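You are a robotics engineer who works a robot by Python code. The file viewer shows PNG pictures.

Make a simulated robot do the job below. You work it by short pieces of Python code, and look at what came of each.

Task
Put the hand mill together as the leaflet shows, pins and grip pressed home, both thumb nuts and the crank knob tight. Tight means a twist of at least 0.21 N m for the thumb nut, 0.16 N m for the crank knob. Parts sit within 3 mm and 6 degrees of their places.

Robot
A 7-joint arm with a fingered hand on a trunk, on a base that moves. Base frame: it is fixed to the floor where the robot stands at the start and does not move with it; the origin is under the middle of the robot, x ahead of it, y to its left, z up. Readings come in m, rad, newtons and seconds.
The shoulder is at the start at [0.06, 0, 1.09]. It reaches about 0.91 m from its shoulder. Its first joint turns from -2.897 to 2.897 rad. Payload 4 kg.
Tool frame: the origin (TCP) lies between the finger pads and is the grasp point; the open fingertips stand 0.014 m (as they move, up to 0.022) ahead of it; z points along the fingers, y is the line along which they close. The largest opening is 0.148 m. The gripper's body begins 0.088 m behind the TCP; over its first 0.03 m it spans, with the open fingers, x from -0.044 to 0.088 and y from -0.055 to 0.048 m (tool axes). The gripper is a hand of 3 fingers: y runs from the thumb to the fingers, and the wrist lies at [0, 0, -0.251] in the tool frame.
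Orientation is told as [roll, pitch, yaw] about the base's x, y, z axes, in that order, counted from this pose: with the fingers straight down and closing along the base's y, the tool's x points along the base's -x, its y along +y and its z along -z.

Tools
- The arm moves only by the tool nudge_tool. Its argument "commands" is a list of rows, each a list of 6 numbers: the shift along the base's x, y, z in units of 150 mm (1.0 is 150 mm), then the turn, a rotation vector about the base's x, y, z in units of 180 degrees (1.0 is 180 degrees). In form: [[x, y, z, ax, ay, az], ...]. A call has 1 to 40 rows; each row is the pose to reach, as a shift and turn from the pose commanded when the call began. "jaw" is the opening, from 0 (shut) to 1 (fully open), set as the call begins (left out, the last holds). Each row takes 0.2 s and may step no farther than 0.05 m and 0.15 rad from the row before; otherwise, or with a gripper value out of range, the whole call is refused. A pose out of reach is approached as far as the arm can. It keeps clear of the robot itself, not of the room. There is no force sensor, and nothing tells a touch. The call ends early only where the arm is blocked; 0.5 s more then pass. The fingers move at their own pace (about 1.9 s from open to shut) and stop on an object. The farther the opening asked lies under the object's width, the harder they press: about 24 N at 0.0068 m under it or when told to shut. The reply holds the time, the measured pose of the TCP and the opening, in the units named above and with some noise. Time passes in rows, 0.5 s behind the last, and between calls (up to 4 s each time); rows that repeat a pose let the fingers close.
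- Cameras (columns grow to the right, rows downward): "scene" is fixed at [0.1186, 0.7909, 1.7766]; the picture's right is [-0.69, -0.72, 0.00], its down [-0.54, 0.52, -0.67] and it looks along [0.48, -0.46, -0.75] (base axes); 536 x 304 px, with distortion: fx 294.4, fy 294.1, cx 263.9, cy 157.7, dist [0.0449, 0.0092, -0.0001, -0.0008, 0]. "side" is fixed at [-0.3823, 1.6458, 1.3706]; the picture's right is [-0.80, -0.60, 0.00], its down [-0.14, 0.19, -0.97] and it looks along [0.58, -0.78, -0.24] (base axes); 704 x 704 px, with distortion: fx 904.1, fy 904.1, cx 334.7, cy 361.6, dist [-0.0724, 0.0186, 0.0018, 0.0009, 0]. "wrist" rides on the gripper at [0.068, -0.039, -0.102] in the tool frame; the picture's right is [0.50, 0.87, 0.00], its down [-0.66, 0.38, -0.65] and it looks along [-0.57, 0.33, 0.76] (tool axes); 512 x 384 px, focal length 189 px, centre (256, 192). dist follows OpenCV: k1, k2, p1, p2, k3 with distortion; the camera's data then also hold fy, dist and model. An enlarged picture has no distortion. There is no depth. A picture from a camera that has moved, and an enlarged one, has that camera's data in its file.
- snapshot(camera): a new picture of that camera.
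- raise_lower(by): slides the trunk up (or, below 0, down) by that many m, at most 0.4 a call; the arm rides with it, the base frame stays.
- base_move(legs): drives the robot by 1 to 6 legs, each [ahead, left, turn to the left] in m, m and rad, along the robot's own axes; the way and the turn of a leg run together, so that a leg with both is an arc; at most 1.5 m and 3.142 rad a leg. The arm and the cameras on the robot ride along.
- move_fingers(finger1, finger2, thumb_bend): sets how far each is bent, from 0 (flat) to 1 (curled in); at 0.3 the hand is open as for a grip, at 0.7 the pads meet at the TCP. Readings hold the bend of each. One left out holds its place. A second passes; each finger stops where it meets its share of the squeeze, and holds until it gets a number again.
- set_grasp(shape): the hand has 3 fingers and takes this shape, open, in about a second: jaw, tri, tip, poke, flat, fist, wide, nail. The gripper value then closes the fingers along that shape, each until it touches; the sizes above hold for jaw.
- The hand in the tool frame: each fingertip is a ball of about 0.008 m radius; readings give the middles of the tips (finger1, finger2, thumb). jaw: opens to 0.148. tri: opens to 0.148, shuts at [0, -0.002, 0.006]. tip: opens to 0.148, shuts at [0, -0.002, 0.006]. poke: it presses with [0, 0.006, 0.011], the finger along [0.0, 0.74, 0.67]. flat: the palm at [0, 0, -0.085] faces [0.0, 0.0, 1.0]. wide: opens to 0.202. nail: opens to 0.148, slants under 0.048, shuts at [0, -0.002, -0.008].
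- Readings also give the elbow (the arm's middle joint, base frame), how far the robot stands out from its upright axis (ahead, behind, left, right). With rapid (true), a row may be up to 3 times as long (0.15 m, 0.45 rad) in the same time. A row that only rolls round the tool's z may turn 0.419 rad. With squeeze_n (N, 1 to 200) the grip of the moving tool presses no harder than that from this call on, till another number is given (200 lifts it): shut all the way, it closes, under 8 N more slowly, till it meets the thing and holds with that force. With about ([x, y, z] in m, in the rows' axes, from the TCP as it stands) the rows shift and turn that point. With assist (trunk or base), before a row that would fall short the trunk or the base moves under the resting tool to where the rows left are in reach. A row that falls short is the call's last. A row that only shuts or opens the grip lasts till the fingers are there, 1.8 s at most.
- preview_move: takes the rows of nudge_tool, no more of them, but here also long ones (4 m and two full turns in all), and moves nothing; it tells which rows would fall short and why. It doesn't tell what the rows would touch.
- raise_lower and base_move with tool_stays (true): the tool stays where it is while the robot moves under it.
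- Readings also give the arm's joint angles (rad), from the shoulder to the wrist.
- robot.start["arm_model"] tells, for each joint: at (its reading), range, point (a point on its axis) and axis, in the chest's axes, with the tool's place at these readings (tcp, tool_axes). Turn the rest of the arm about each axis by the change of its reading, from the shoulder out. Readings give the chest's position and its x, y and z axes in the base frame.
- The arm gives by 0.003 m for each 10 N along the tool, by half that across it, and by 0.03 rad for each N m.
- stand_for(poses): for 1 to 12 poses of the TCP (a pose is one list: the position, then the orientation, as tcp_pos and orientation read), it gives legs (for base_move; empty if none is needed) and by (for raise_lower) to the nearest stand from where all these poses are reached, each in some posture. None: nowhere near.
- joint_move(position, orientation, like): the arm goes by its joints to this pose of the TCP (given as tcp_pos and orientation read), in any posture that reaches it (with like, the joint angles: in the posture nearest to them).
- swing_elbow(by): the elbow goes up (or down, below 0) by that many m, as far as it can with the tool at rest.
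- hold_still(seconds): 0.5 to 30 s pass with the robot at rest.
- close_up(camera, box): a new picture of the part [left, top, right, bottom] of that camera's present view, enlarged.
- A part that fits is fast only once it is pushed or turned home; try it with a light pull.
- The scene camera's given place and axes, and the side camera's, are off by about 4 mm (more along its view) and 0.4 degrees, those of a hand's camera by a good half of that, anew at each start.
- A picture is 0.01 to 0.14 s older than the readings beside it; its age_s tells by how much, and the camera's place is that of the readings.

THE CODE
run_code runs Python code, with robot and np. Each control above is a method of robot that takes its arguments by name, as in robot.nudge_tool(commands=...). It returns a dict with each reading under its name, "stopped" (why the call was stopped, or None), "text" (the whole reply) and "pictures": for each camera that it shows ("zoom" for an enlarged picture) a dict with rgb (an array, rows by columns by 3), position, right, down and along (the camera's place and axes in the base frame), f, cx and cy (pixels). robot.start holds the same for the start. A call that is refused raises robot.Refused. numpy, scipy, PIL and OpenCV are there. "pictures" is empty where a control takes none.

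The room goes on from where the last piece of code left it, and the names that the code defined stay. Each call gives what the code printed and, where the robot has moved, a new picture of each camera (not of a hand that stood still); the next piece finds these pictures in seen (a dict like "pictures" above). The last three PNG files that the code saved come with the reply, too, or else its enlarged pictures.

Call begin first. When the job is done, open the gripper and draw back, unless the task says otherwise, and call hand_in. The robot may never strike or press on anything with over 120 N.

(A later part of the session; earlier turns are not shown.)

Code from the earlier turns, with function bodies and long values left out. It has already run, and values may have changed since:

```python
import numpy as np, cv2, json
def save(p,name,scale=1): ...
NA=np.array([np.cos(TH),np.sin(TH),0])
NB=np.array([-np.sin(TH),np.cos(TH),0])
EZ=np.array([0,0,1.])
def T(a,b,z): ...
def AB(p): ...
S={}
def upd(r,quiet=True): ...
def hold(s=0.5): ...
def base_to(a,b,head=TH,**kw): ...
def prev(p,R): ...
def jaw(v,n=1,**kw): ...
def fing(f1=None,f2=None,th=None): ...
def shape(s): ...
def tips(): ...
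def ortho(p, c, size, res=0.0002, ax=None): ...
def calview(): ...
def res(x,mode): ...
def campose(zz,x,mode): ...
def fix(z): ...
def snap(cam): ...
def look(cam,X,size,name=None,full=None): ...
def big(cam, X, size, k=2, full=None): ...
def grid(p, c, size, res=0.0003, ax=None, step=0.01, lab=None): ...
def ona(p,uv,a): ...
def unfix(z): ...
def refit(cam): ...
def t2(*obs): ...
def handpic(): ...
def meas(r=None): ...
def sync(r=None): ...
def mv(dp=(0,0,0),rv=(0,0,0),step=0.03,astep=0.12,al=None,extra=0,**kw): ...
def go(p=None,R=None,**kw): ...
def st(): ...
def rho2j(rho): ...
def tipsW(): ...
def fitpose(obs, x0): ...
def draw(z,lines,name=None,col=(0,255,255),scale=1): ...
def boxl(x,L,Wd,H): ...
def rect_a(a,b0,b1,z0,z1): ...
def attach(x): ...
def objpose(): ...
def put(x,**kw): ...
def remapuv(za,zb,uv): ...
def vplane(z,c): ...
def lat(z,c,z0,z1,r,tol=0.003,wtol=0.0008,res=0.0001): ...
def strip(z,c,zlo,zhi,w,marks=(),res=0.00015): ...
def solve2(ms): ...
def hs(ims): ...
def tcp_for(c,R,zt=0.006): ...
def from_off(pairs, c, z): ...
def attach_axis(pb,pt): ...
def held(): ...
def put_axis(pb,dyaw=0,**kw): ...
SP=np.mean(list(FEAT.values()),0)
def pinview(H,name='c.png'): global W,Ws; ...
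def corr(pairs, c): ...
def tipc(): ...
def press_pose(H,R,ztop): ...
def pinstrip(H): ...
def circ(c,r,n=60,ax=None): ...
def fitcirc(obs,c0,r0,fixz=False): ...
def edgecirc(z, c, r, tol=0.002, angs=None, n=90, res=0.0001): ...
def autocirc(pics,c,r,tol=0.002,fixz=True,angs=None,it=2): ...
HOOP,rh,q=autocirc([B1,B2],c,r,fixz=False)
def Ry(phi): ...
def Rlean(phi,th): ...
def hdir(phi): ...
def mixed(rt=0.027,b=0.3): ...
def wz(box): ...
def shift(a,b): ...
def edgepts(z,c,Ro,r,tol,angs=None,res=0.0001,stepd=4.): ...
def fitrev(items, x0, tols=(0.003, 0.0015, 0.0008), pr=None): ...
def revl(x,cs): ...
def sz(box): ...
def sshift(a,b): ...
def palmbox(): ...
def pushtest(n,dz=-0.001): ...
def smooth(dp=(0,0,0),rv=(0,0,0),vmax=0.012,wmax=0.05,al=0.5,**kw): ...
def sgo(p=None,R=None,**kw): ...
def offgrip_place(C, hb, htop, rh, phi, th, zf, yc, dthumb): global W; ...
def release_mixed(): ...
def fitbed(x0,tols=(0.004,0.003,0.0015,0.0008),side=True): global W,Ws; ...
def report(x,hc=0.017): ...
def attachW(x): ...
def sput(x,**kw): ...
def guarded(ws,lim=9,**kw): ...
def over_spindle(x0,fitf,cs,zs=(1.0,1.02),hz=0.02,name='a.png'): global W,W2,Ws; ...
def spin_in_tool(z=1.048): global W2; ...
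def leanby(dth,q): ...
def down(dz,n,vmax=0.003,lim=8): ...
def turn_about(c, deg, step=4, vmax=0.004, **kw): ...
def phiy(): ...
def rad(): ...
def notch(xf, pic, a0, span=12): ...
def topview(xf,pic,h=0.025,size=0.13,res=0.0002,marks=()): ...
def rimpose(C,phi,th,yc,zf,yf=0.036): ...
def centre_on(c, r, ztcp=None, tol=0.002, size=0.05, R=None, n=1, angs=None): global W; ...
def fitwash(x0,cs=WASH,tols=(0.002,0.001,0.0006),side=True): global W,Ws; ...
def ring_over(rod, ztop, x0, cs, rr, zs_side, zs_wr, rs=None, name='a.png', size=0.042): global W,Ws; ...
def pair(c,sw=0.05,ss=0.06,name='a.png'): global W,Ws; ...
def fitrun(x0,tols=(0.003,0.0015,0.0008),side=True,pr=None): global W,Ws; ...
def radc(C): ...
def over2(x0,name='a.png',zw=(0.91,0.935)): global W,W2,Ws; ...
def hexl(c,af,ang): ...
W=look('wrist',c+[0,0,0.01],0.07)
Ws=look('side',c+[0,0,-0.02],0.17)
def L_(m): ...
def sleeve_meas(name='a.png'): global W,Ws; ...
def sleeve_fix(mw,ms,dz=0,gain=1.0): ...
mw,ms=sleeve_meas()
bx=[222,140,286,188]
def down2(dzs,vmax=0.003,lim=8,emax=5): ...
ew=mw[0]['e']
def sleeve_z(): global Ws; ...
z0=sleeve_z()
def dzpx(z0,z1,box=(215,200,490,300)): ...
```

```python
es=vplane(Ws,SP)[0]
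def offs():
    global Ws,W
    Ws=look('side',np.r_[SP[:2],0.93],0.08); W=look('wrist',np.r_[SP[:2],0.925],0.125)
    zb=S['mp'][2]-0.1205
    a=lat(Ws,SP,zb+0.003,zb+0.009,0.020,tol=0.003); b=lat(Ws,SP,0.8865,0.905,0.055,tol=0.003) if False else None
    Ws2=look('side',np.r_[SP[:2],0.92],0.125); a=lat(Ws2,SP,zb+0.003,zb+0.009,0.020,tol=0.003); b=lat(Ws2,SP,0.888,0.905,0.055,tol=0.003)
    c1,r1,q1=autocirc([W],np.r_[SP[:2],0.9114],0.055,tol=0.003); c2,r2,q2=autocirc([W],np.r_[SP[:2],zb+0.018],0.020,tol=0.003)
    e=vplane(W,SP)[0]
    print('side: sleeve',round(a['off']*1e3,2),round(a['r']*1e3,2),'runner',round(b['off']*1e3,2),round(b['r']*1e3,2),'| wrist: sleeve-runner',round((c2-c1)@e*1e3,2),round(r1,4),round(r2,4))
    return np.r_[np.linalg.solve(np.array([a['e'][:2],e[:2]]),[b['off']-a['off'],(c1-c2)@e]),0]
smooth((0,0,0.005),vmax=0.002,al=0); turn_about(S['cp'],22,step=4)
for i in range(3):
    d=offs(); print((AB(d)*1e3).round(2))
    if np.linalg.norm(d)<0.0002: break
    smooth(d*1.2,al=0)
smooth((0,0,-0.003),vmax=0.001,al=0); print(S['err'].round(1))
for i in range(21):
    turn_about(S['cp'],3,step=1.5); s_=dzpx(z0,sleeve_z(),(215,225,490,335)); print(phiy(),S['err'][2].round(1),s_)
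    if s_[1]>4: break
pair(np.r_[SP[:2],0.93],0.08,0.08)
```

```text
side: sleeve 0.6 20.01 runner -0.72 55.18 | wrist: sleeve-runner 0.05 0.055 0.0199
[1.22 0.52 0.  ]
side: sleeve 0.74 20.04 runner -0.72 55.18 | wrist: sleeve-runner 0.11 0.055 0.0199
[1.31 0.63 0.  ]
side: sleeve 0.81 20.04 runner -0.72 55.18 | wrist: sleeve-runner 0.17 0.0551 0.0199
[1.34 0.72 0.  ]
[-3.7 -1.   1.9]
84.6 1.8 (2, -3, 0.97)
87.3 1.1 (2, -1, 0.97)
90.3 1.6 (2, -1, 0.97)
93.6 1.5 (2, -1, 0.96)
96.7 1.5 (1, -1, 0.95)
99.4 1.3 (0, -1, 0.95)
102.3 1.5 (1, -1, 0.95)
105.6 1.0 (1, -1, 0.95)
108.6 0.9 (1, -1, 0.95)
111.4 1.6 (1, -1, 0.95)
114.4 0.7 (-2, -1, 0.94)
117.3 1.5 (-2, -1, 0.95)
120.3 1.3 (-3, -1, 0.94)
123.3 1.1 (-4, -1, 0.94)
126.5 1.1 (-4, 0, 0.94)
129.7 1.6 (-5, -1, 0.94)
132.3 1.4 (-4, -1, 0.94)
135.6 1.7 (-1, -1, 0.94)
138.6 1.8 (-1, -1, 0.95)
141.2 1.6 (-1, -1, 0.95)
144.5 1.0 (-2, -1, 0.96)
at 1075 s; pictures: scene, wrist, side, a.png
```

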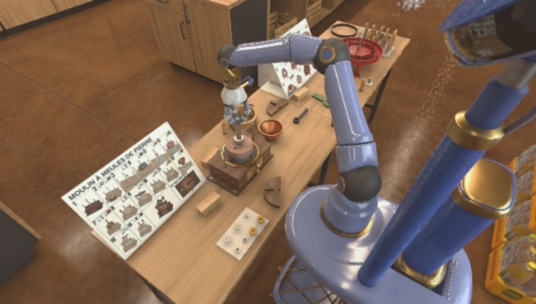

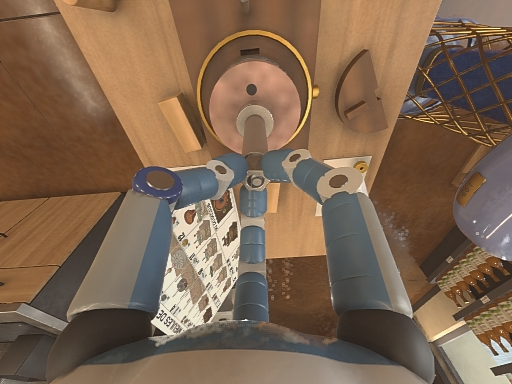

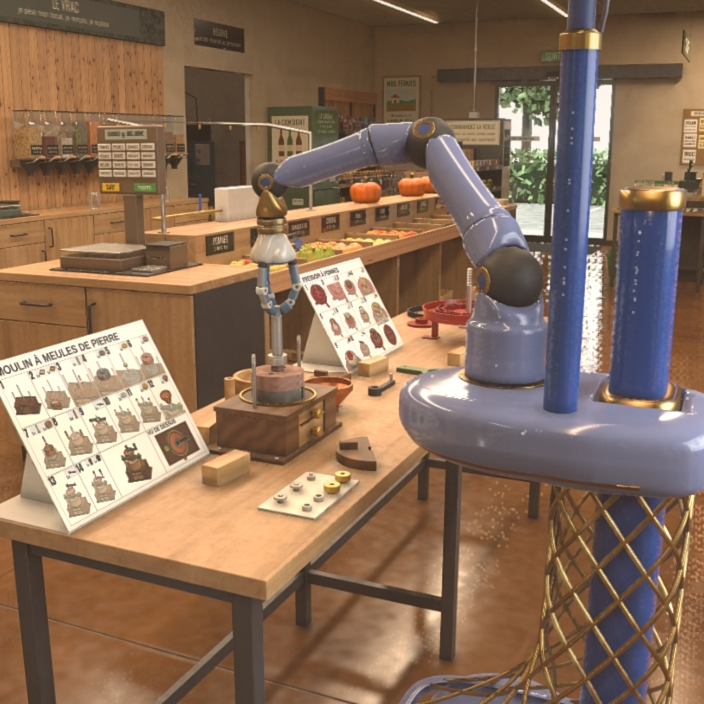

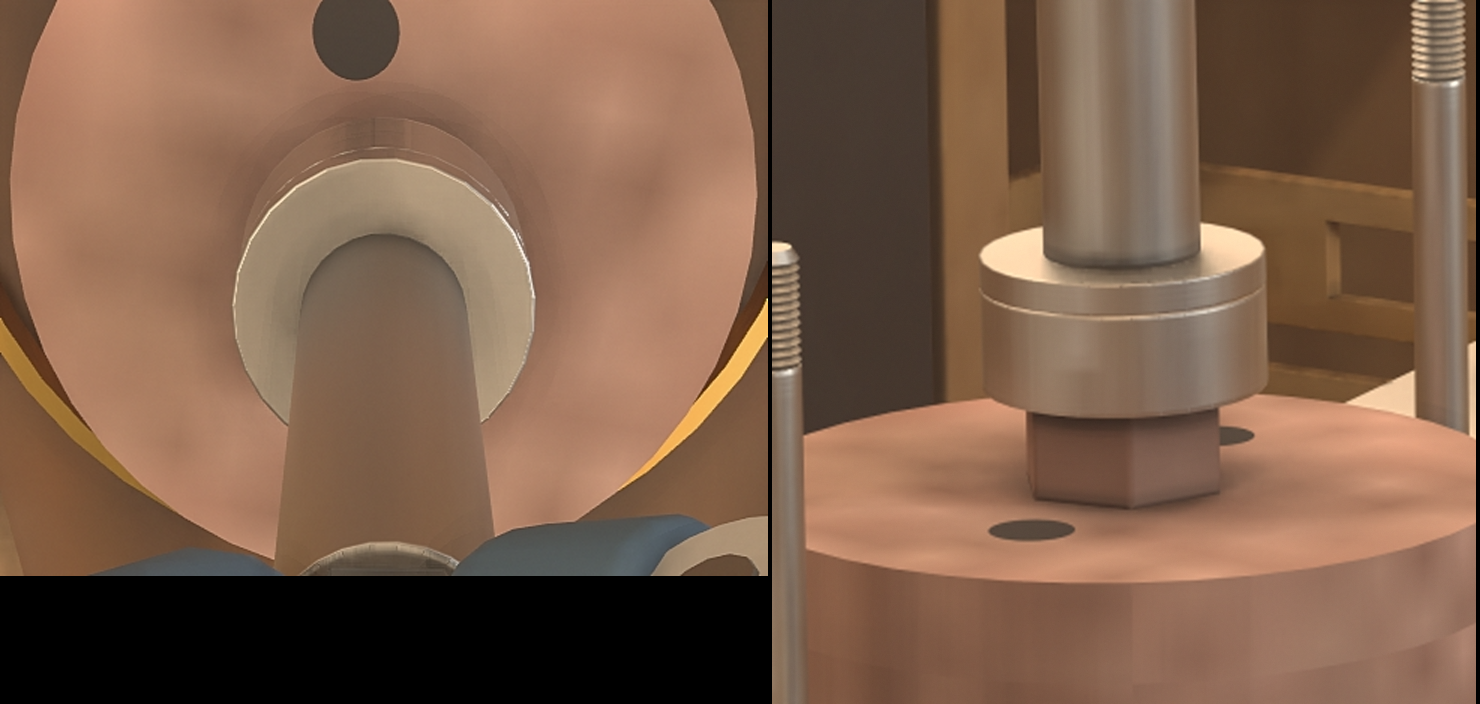

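```python
smooth(-(0.0046*NA+0.0022*NB)+[0,0,0.004],vmax=0.002,al=0); turn_about(S['cp'],-52.5,step=4); print(phiy(),S['err'].round(1),S['erot'].round(0))
def offs2():
    global Ws,W
    zb=S['mp'][2]-0.1205
    Ws=look('side',np.r_[SP[:2],0.955],0.16); W=look('wrist',np.r_[SP[:2],0.925],0.125); W2=look('wrist',np.r_[SP[:2],0.99],0.07)
    a=lat(Ws,SP,zb+0.003,zb+0.009,0.020,tol=0.003); b=lat(Ws,SP,0.888,0.905,0.055,tol=0.003); t=lat(Ws,SP,zb+0.08,zb+0.095,0.011,tol=0.003); m=lat(Ws,SP,zb+0.026,zb+0.04,0.011,tol=0.003)
    c1,r1,q1=autocirc([W],np.r_[SP[:2],0.9114],0.055,tol=0.003); c2,r2,q2=autocirc([W],np.r_[SP[:2],zb+0.018],0.020,tol=0.003)
    e=vplane(W,SP)[0]; tw=lat(W2,SP,zb+0.062,zb+0.075,0.011,tol=0.004,wtol=0.0005)
    print('side: runner',round(b['off']*1e3,2),'foot',round(a['off']*1e3,2),'low',round(m['off']*1e3,2),'high',round(t['off']*1e3,2),'| wrist: runner',round((c1-SP)@e*1e3,2),'foot',round((c2-SP)@e*1e3,2),'high',round(tw['off']*1e3,2),round(tw['r']*1e3,2))
    return a['e'],e,c1
es,ew,c1=offs2()
W=big('wrist',np.r_[SP[:2],0.915],0.125)
save(topview(np.r_[AB(c1)[:2],0.8814,0,0],W,h=0.030,marks=(90,270)),'a.png')
```

```text
91.9 [0.1 0.7 0.5] [ 5.  3. -1.]
side: runner 0.53 foot 0.17 low -0.18 high -0.7 | wrist: runner -0.52 foot -0.65 high 0.07 10.92
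at 1080 s; pictures: scene, wrist, side, a.png
```

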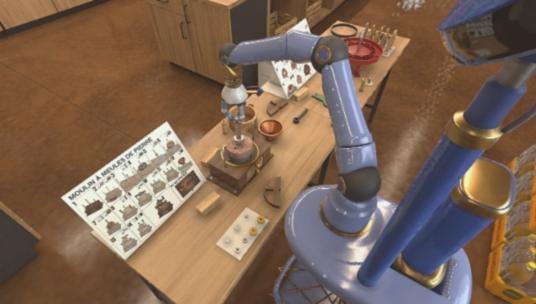

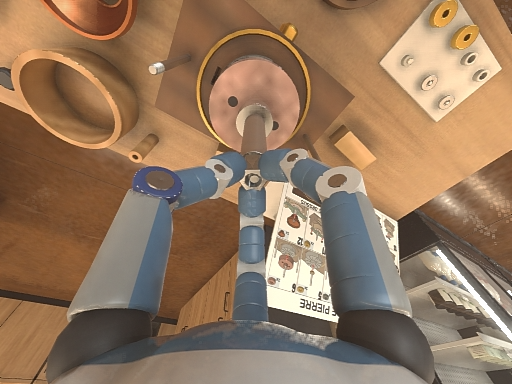

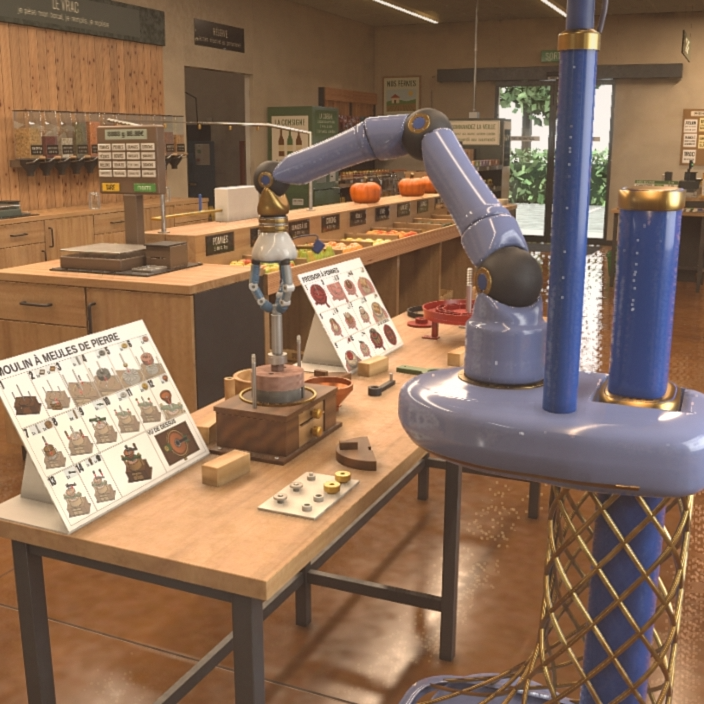

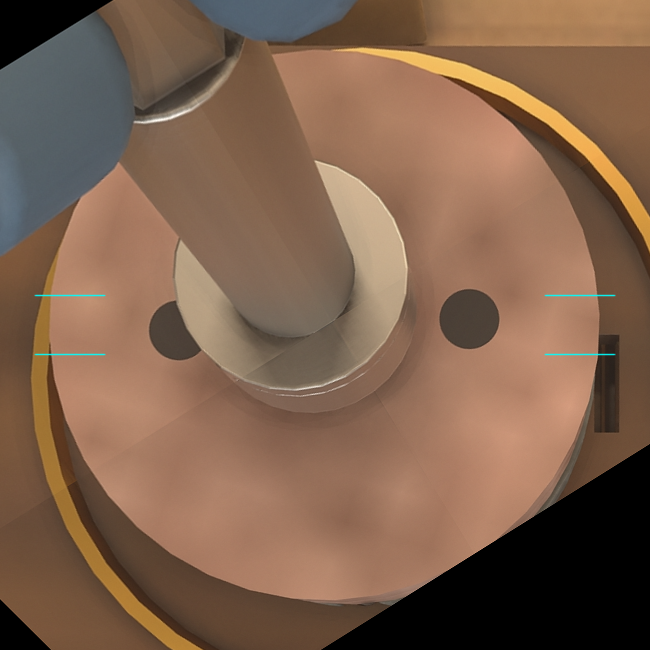

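```python
for i in range(6):
    smooth((0,0,-0.003),vmax=0.001,al=0); print(S['mp'][2].round(4),S['err'].round(1),dzpx(z0,sleeve_z(),(215,225,490,335)))
    if S['err'][2]>2.8: break
offs2()
pair(np.r_[SP[:2],0.93],0.08,0.08)
```

```text
1.046 [-0.4  0.3  0.7] (-1, 0, 0.99)
1.0456 [-0.5  0.2  3.3] (-2, 0, 0.99)
side: runner -0.49 foot 0.08 low -0.35 high -0.94 | wrist: runner -0.37 foot -0.5 high 0.05 11.05
at 1083 s; pictures: scene, wrist, side, a.png
```

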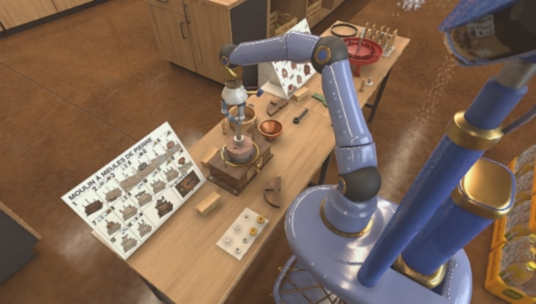

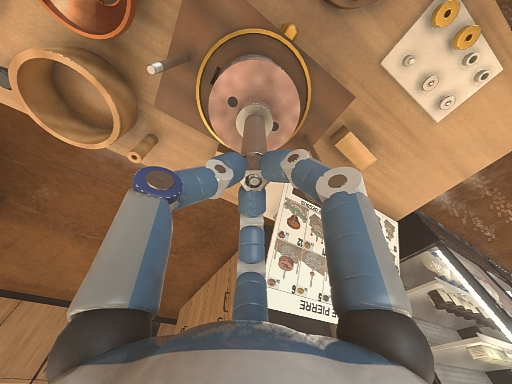

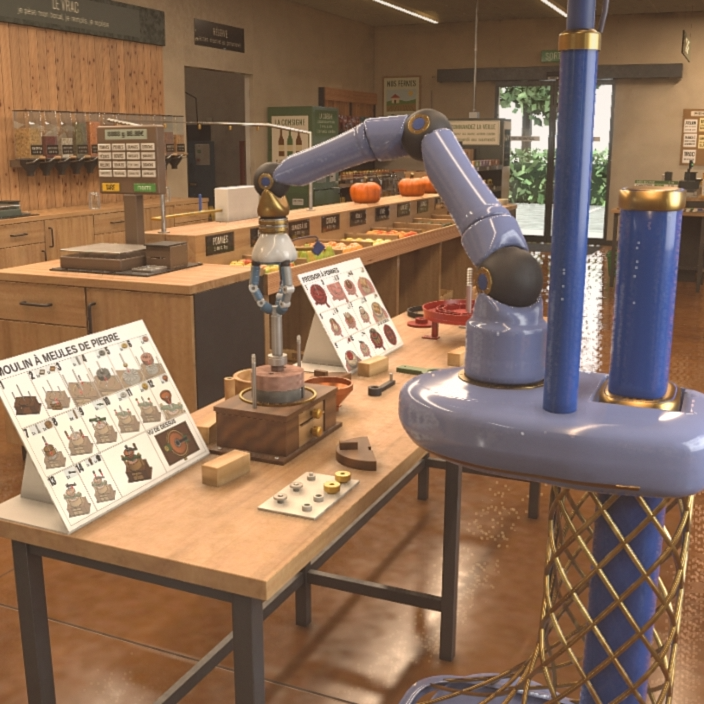

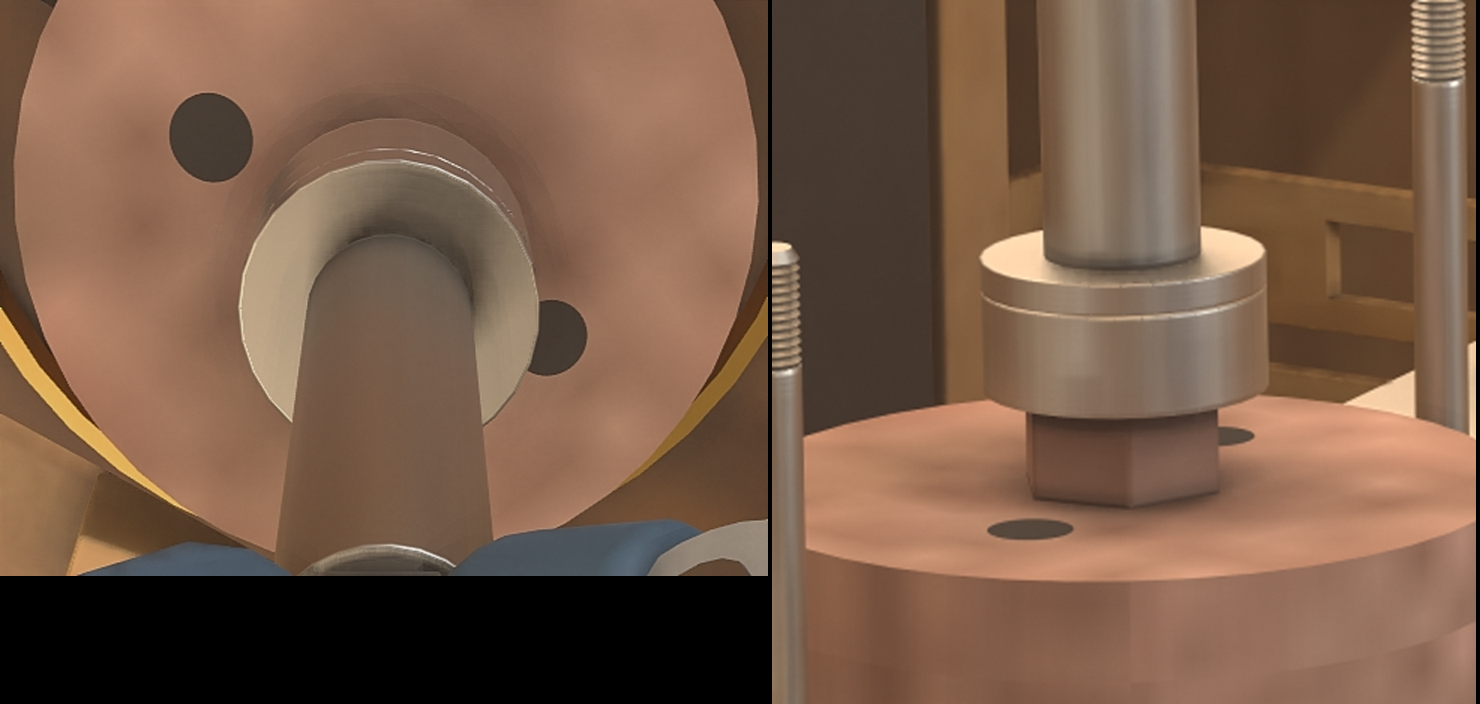

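```python
def offs3():
    global Ws,W
    zb=S['mp'][2]-0.1205
    Ws=look('side',np.r_[SP[:2],0.955],0.16); W=look('wrist',np.r_[SP[:2],0.925],0.125); Wz=look('side',np.r_[SP[:2],0.93],0.08)
    a=lat(Wz,SP,zb+0.003,zb+0.009,0.020,tol=0.003); b=lat(Wz,SP,0.9135,0.9195,0.0135,tol=0.002,wtol=0.0012); t=lat(Ws,SP,zb+0.08,zb+0.095,0.011,tol=0.003)
    c1,r1,q1=autocirc([W],np.r_[SP[:2],0.9114],0.055,tol=0.003); c2,r2,q2=autocirc([W],np.r_[SP[:2],zb+0.018],0.020,tol=0.003); e=vplane(W,SP)[0]
    print('side: boss',round(b['off']*1e3,2),round(b['r']*1e3,2),'foot',round(a['off']*1e3,2),'high',round(t['off']*1e3,2),'| wrist: foot-runner',round((c2-c1)@e*1e3,2))
    return np.r_[np.linalg.solve(np.array([a['e'][:2],e[:2]]),[b['off']-a['off'],(c1-c2)@e]),0]
def foot(d,dz=0,top=(0,0,0)):  # move the foot by d, turning about the grip
    return smooth(np.array(top,float)+[0,0,dz],np.cross(-EZ,d)/0.115,vmax=0.002,al=0)
smooth((0,0,0.0055),vmax=0.002,al=0); turn_about(S['cp'],-30,step=4); smooth(0.0005*es,al=0)
for i in range(4):
    d=offs3(); print((AB(d)*1e3).round(2))
    if np.linalg.norm(d)<0.00018: break
    foot(d*1.2)
smooth((0,0,-0.0035),vmax=0.001,al=0); print(S['err'].round(1),dzpx(z0,sleeve_z(),(215,225,490,335)))
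def wiggle(amp=0.001,yaw=2.0,n=16,turns=2):
    rows=[]
    for i in range(1,n*turns+1):
        a=2*np.pi*i/n; k=min(1,i/4,(n*turns-i)/4); d=k*amp*np.array([np.cos(a),np.sin(a),0])
        rv=np.cross(-EZ,d)/0.115+EZ*k*np.radians(yaw)*np.sin(a*1.5); rows.append([0,0,0]+[float(v) for v in rv/np.pi])
    upd(robot.nudge_tool(commands=rows)); p,R=meas(); S['mp'],S['mR']=p,R; S['err']=AB(p-S['cp'])*1000
s_=dzpx(z0,sleeve_z(),(215,225,490,335))
if s_[1]<4: wiggle(); print(S['err'].round(1),dzpx(z0,sleeve_z(),(215,225,490,335)))
pair(np.r_[SP[:2],0.93],0.08,0.08)
```

```text
side: boss -0.42 13.54 foot 0.21 high -0.76 | wrist: foot-runner 0.17
[0.62 0.19 0.  ]
side: boss -0.42 13.54 foot 0.12 high -0.78 | wrist: foot-runner 0.17
[0.52 0.19 0.  ]
side: boss -0.41 13.54 foot -0.29 high -0.86 | wrist: foot-runner -0.12
[ 0.2  -0.11  0.  ]
side: boss -0.42 13.54 foot -0.29 high -0.86 | wrist: foot-runner -0.12
[ 0.21 -0.11  0.  ]
[-0.5  0.3  1.2] (-4, 0, 0.99)
[-1.2  0.2  1.7] (-4, 0, 0.99)
at 1101 s; pictures: scene, wrist, side, a.png
```

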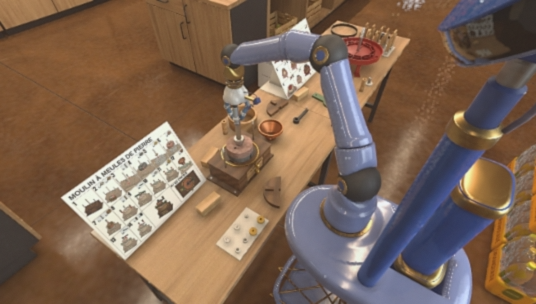

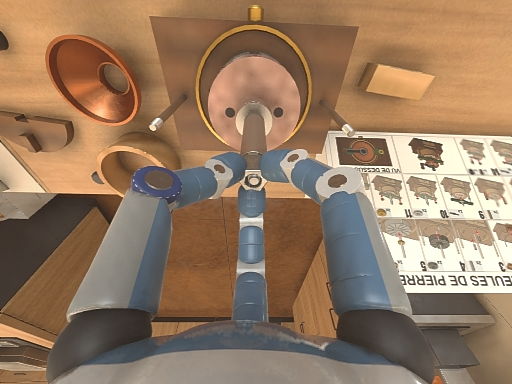

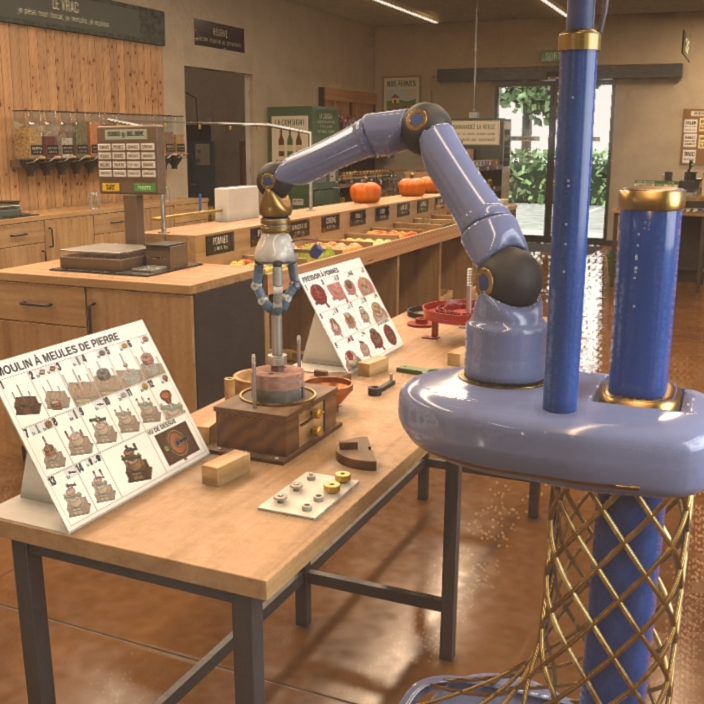

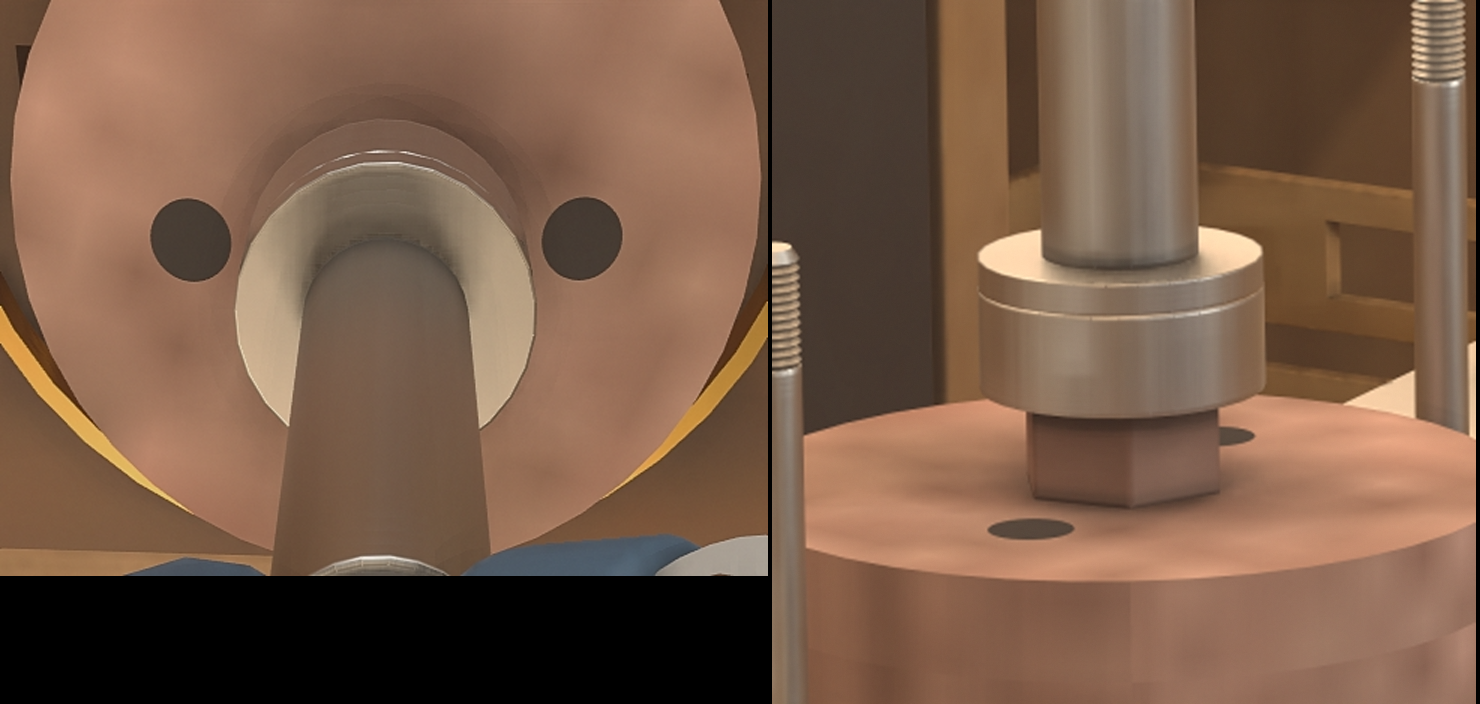

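```python
smooth((0,0,0.004),vmax=0.002,al=0); turn_about(S['cp'],30.4,step=4)
for i in range(5):
    d=offs3(); print((AB(d)*1e3).round(2))
    if np.linalg.norm(d)<0.00015: break
    foot(d*1.3)
Wt=look('wrist',S['mp']+[0,0,0.002],0.035); save(grid(Wt,np.r_[SP[:2],S['mp'][2]+0.002],(0.03,0.03),0.00005,step=0.005),'b.png')
smooth((0,0,-0.004),vmax=0.001,al=0); s_=dzpx(z0,sleeve_z(),(215,225,490,335)); print(phiy(),S['err'].round(1),s_)
for d in (2,2,2,-8,-2,-2):
    if s_[1]>3: break
    turn_about(S['cp'],d,step=1); s_=dzpx(z0,sleeve_z(),(215,225,490,335)); print(phiy(),S['err'].round(1),s_)
offs3()
pair(np.r_[SP[:2],0.93],0.08,0.08)
```

```text
side: boss -0.41 13.55 foot 0.22 high -0.91 | wrist: foot-runner -0.31
[0.68 0.08 0.  ]
side: boss -0.41 13.56 foot -0.38 high -0.93 | wrist: foot-runner 0.67
[-0.3  0.6  0. ]
side: boss -0.41 13.55 foot -0.12 high -0.85 | wrist: foot-runner -0.22
[ 0.35 -0.03  0.  ]
side: boss -0.41 13.55 foot -0.66 high -1.04 | wrist: foot-runner -0.13
[-0.15 -0.25  0.  ]
side: boss -0.4 13.55 foot -0.67 high -1.04 | wrist: foot-runner -0.11
[-0.17 -0.24  0.  ]
92.6 [-0.5 -0.3  2.3] (-4, 2, 0.99)
94.4 [-0.6 -0.2  1.5] (-5, 3, 0.98)
96.4 [0.  0.7 0.7] (-5, 13, 0.99)
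side: boss -0.45 13.56 foot -0.43 high -0.63 | wrist: foot-runner 0.16
at 1114 s; pictures: scene, wrist, side, b.png, a.png
```

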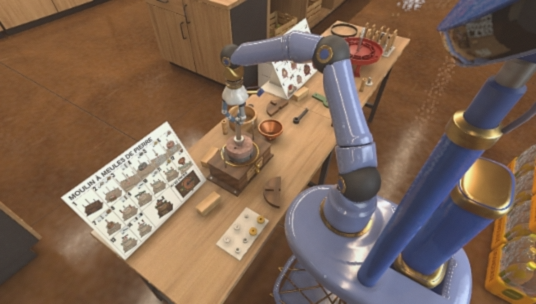

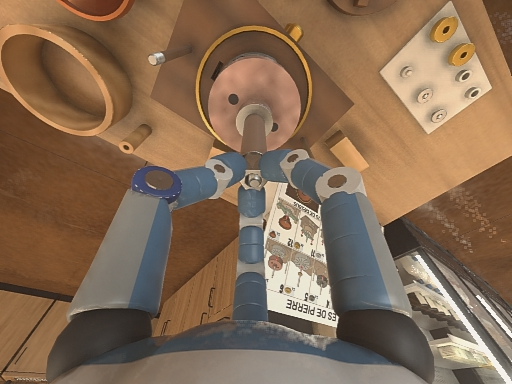

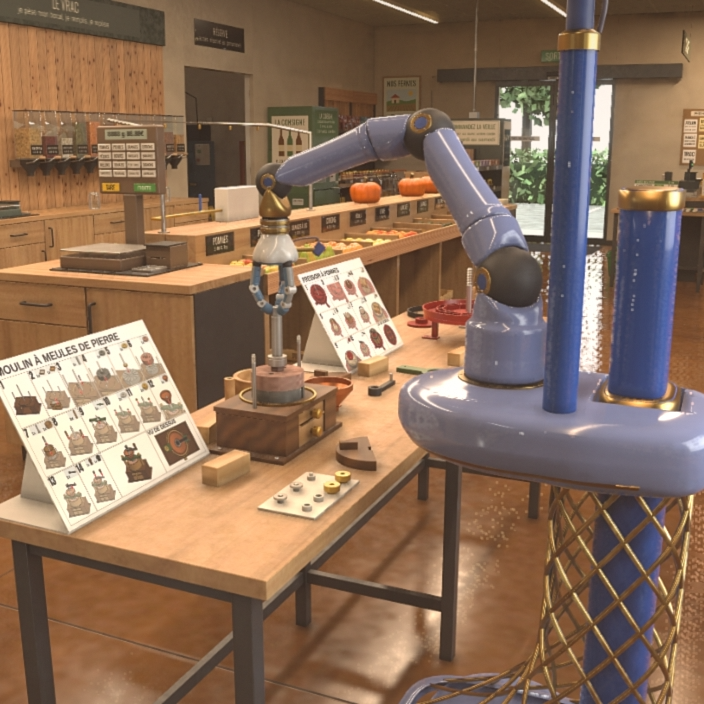

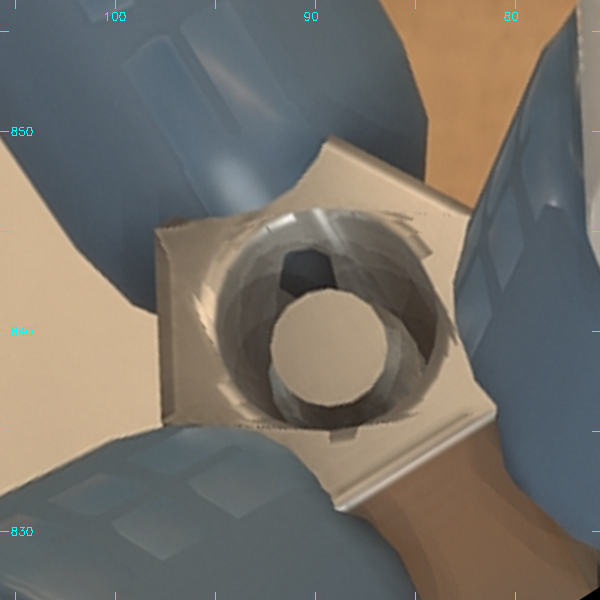

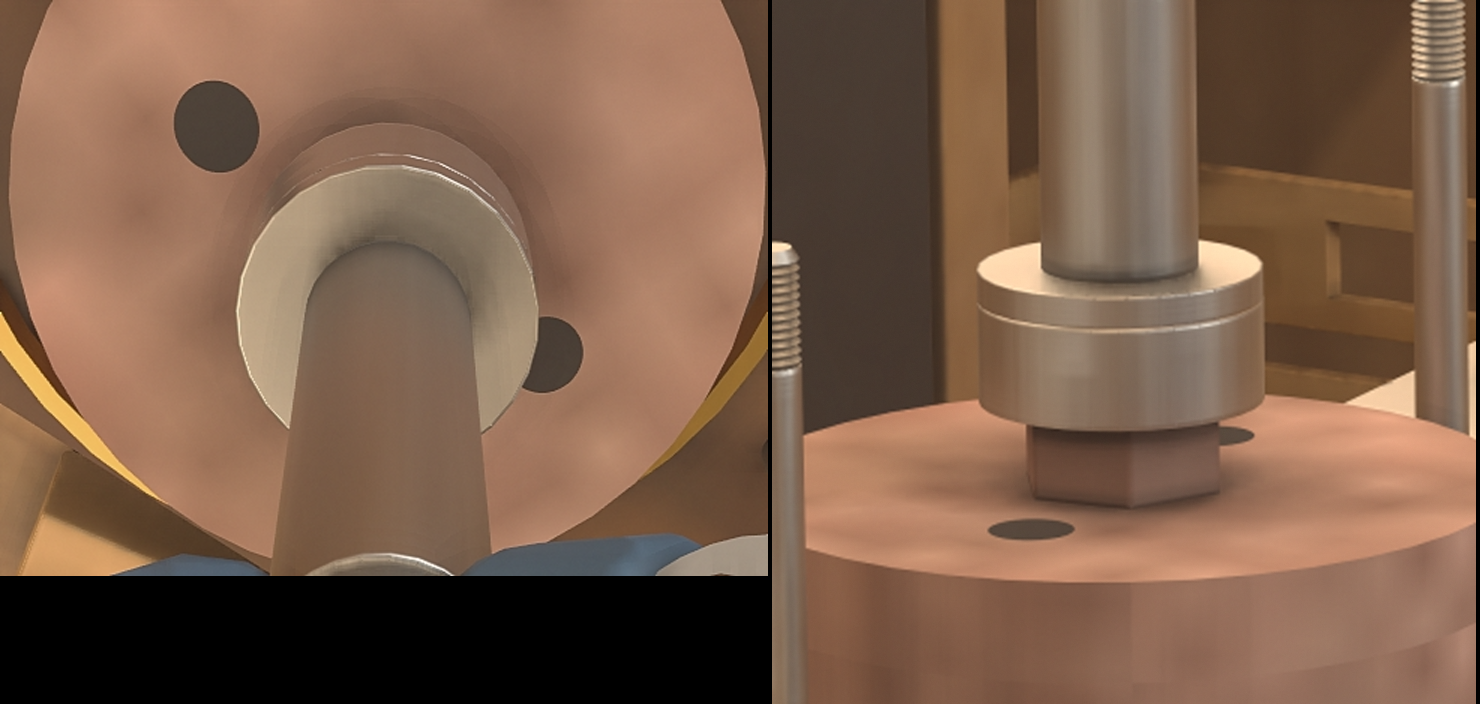

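```python
jaw(0,squeeze_n=10); hold()
for i in range(5):
    smooth((0,0,-0.003),vmax=0.001,al=0); print(S['mp'][2].round(4),S['err'].round(1),dzpx(z0,sleeve_z(),(215,225,490,335)))
    if S['err'][2]>2.8: break
pair(np.r_[SP[:2],0.93],0.08,0.08)
```

```text
1.0418 [0.1 0.4 0.5] (-4, 39, 0.99)
1.0371 [ 0.9  1.1 -1.2] (-4, 69, 0.98)
1.0353 [-0.3  0.5  0. ] (-4, 85, 0.98)
1.0328 [ 0.7 -0.2  0.4] (-4, 98, 0.97)
1.0322 [-0.7  0.5  2.9] (-4, 98, 0.97)
at 1123 s; pictures: scene, wrist, side, a.png
```

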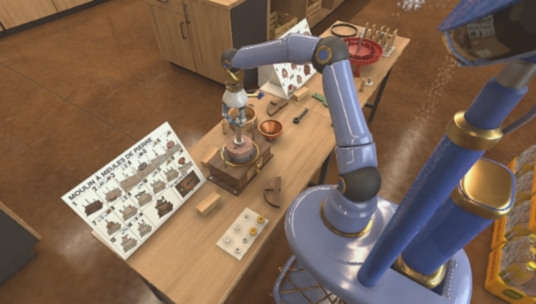

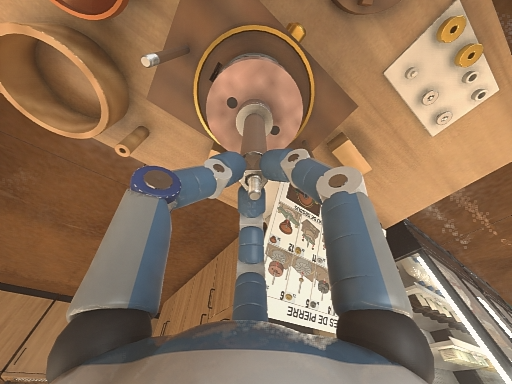

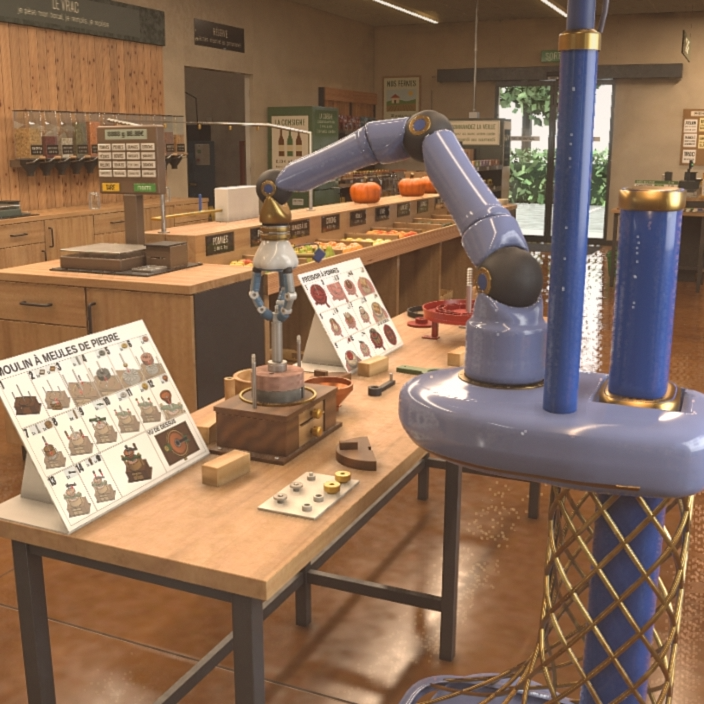

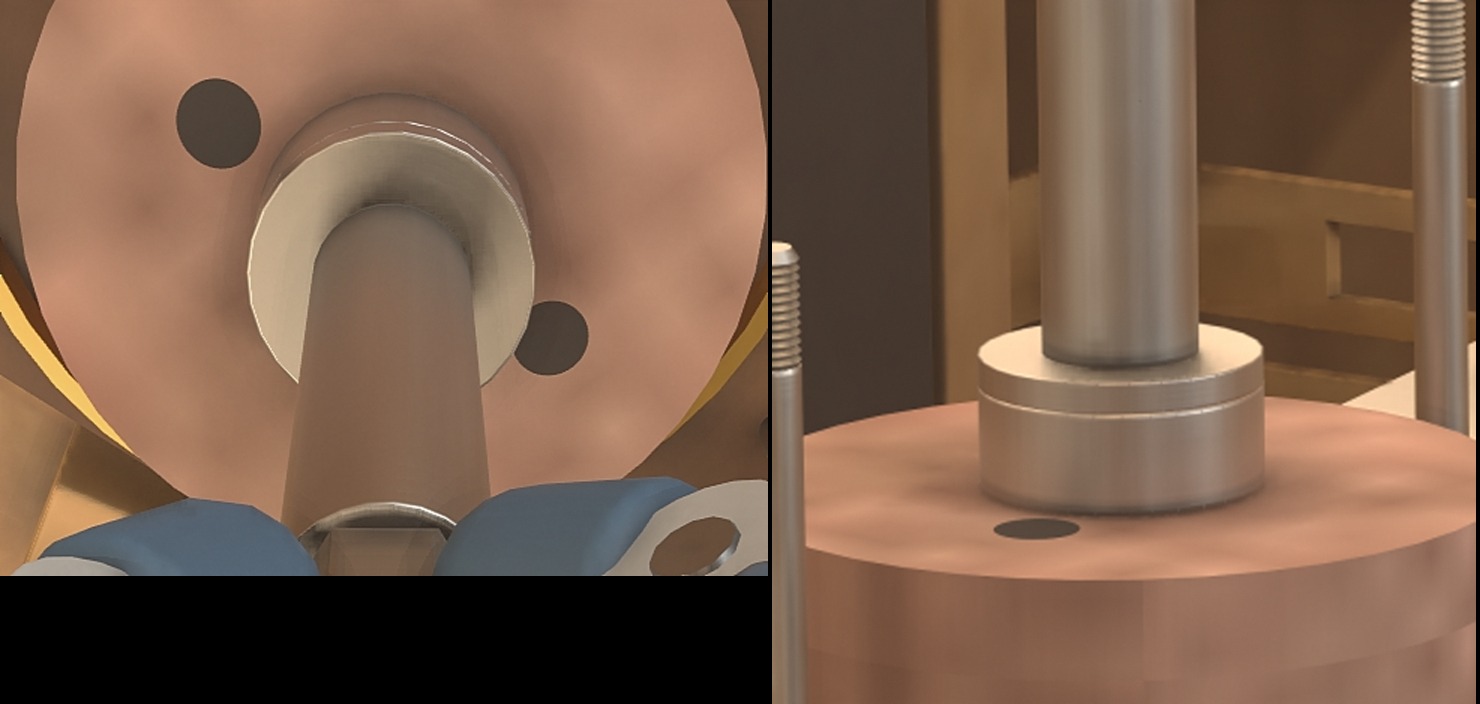

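```python
smooth((0,0,0.0028),vmax=0.001,al=0); turn_about(S['cp'],-6,step=1)
jaw(rho2j(0.03),squeeze_n=200); hold(); smooth((0,0,0.04),vmax=0.01); st()
W=big('wrist',np.r_[SP[:2],0.915],0.125); c1,r1,q1=autocirc([W],np.r_[SP[:2],0.9114],0.055,tol=0.003)
def holes_angle(W,c1,a0=90):
    h=[autocirc([W],c1+0.029*hdir(a0+k*180),0.006,tol=0.003)[0] for k in (0,1)]; d=AB(h[0]-h[1]); return np.degrees(np.arctan2(d[1],d[0])),np.linalg.norm(d)
print(holes_angle(W,c1))
Ws=look('side',np.r_[SP[:2],1.03],0.08); Wt=look('wrist',np.r_[SP[:2],1.034],0.04)
save(hs([topview(np.r_[AB(c1)[:2],0.8814,0,0],W,h=0.030,marks=(90,270)),strip(Ws,SP,1.0,1.055,0.04,res=0.0001),grid(Wt,np.r_[SP[:2],1.034],(0.03,0.03),0.00006,step=0.005)]),'a.png')
```

```text
t 1130.0 ab [0.843  0.0883 1.0728] err [ 0.  -0.2  0.7] [4. 5. 0.] yaw 0.007 w 0.0442 q [0.744, 0.665, 0.785, 1.422, -0.468, 1.257, -1.477]
(np.float64(93.43216837746598), np.float64(0.05832550914733425))
at 1130 s; pictures: scene, wrist, side, a.png
```

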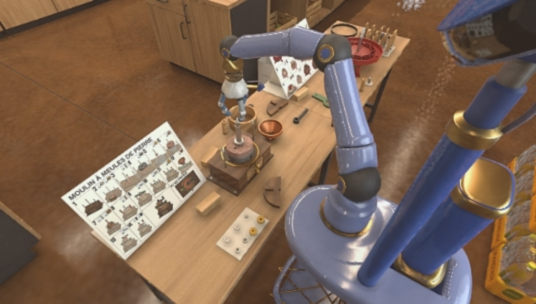

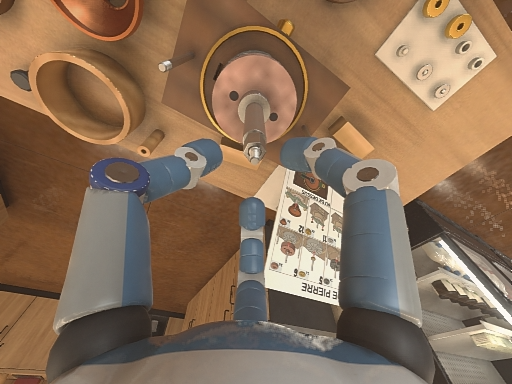

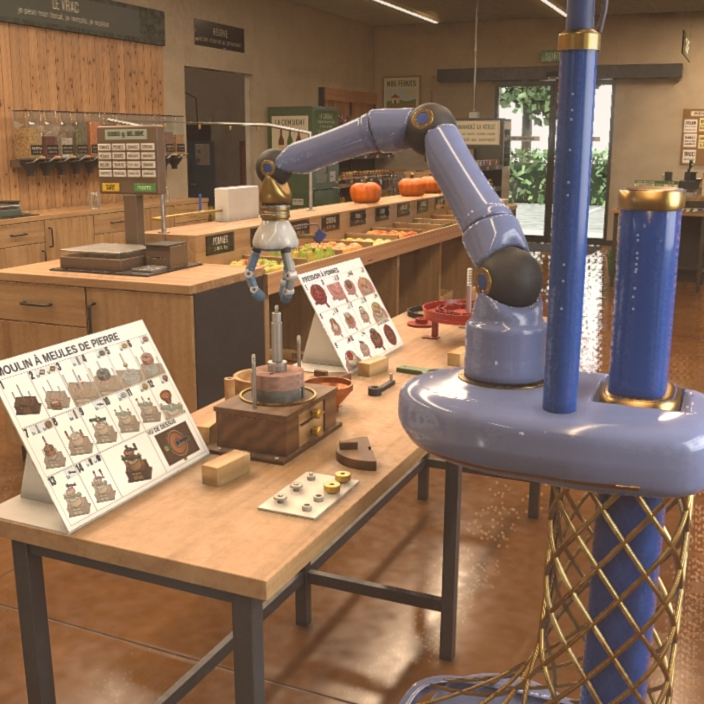

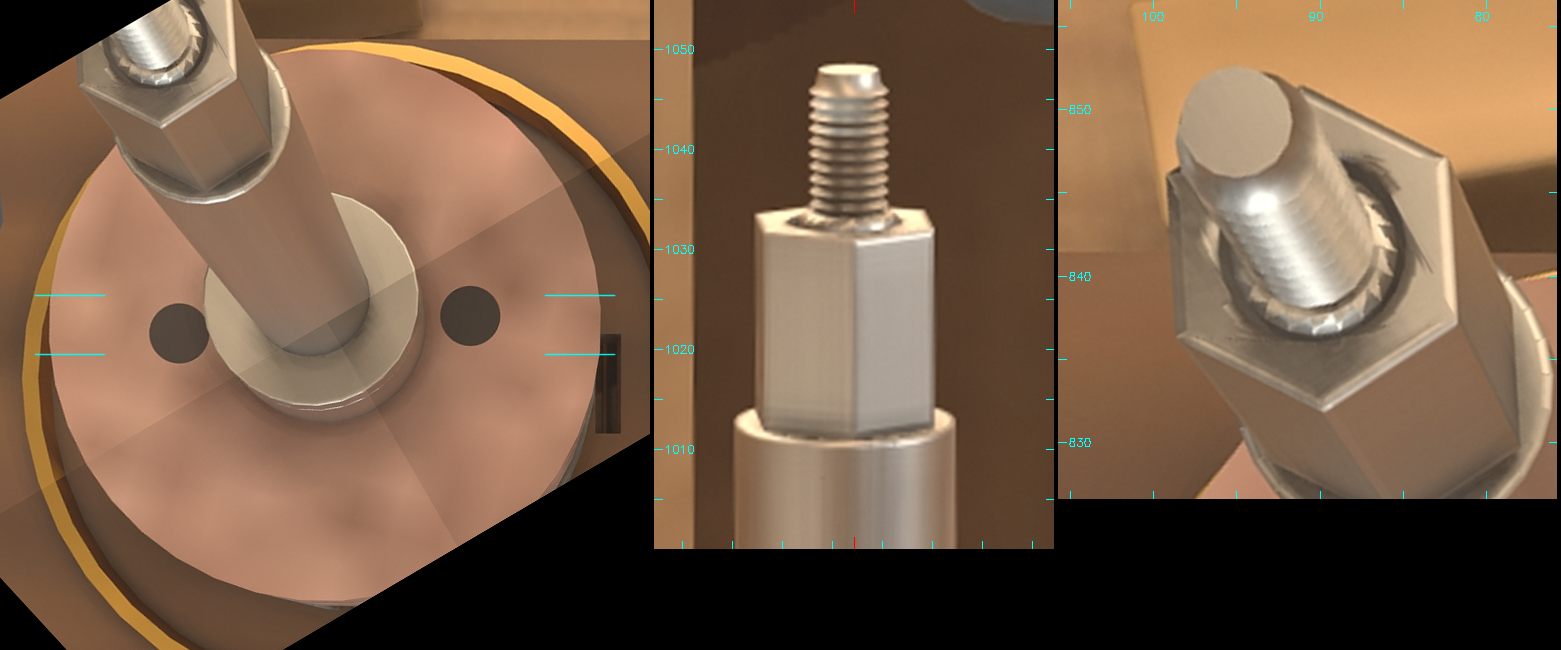

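```python
go(T(0.80,0.05,1.13),Ry(70))
base_to(0.31,-0.07); sync()
shape('wide'); print(tips().ravel(),S['grip_width'])
WT={}
for v in (0.8,0.7,0.6,0.5): jaw(v); hold(); WT[v]=tips().copy(); print(v,tips().ravel())
fing(0.15,0.15); fing(0.15,0.15); hold(); print(tips().ravel(),S['bend'])
p,R=rimpose(HOOP,48,22,0.023,0.7606+0.057,yf=0.043); print(prev(p,R))
go(T(0.93,-0.16,1.05),R); go(p+[0,0,0.11],R); st()
W=big('wrist',HOOP*[1,1,0]+[0,0,0.81],0.34)
save(grid(W,T(0.98,-0.17,0.8273),(0.36,0.3),0.0004),'a.png')
```

```text
base [ 0.3098 -0.0727  1.1444] [0.3223, -0.0029, 0.211] [0.587, 0.302, 0.322, 0.323]
[ 0.0939  0.0537 -0.0114 -0.0926  0.054  -0.0094  0.     -0.1041 -0.0078] 0.1675
0.8 [ 0.0759  0.0439  0.0021 -0.0766  0.0433  0.0023 -0.0006 -0.0894  0.0018]
0.7 [ 0.0683  0.0385  0.0061 -0.0675  0.0393  0.006  -0.0006 -0.0789  0.0057]
0.6 [ 0.0593  0.0339  0.006  -0.0588  0.0339  0.0066 -0.0001 -0.0678  0.0071]
0.5 [ 0.0498  0.0286  0.0061 -0.0501  0.0285  0.0058  0.0003 -0.059   0.0058]
[ 0.0859  0.0504 -0.0026 -0.0856  0.049  -0.0036  0.0003 -0.059   0.0058] [0.15, 0.15, 0.35]
every row is in reach
fingertips at the last pose, as now bent (base frame): [[0.954, 0.127, 0.829], [1.103, 0.041, 0.829], [0.98, 0.0, 0.78]]
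  large error [-0.9  2.2  2. ] [-2.9  6.9 -1.8]
t 1148.8 ab [ 0.9924 -0.1679  0.9167] err [ 0.4  1.1 -0.4] [ 1. -2. -0.] yaw -0.733 w 0.1238 q [0.611, 1.061, 0.611, 1.21, -0.237, 0.808, -1.014]
at 1149 s; pictures: scene, wrist, side, a.png
```

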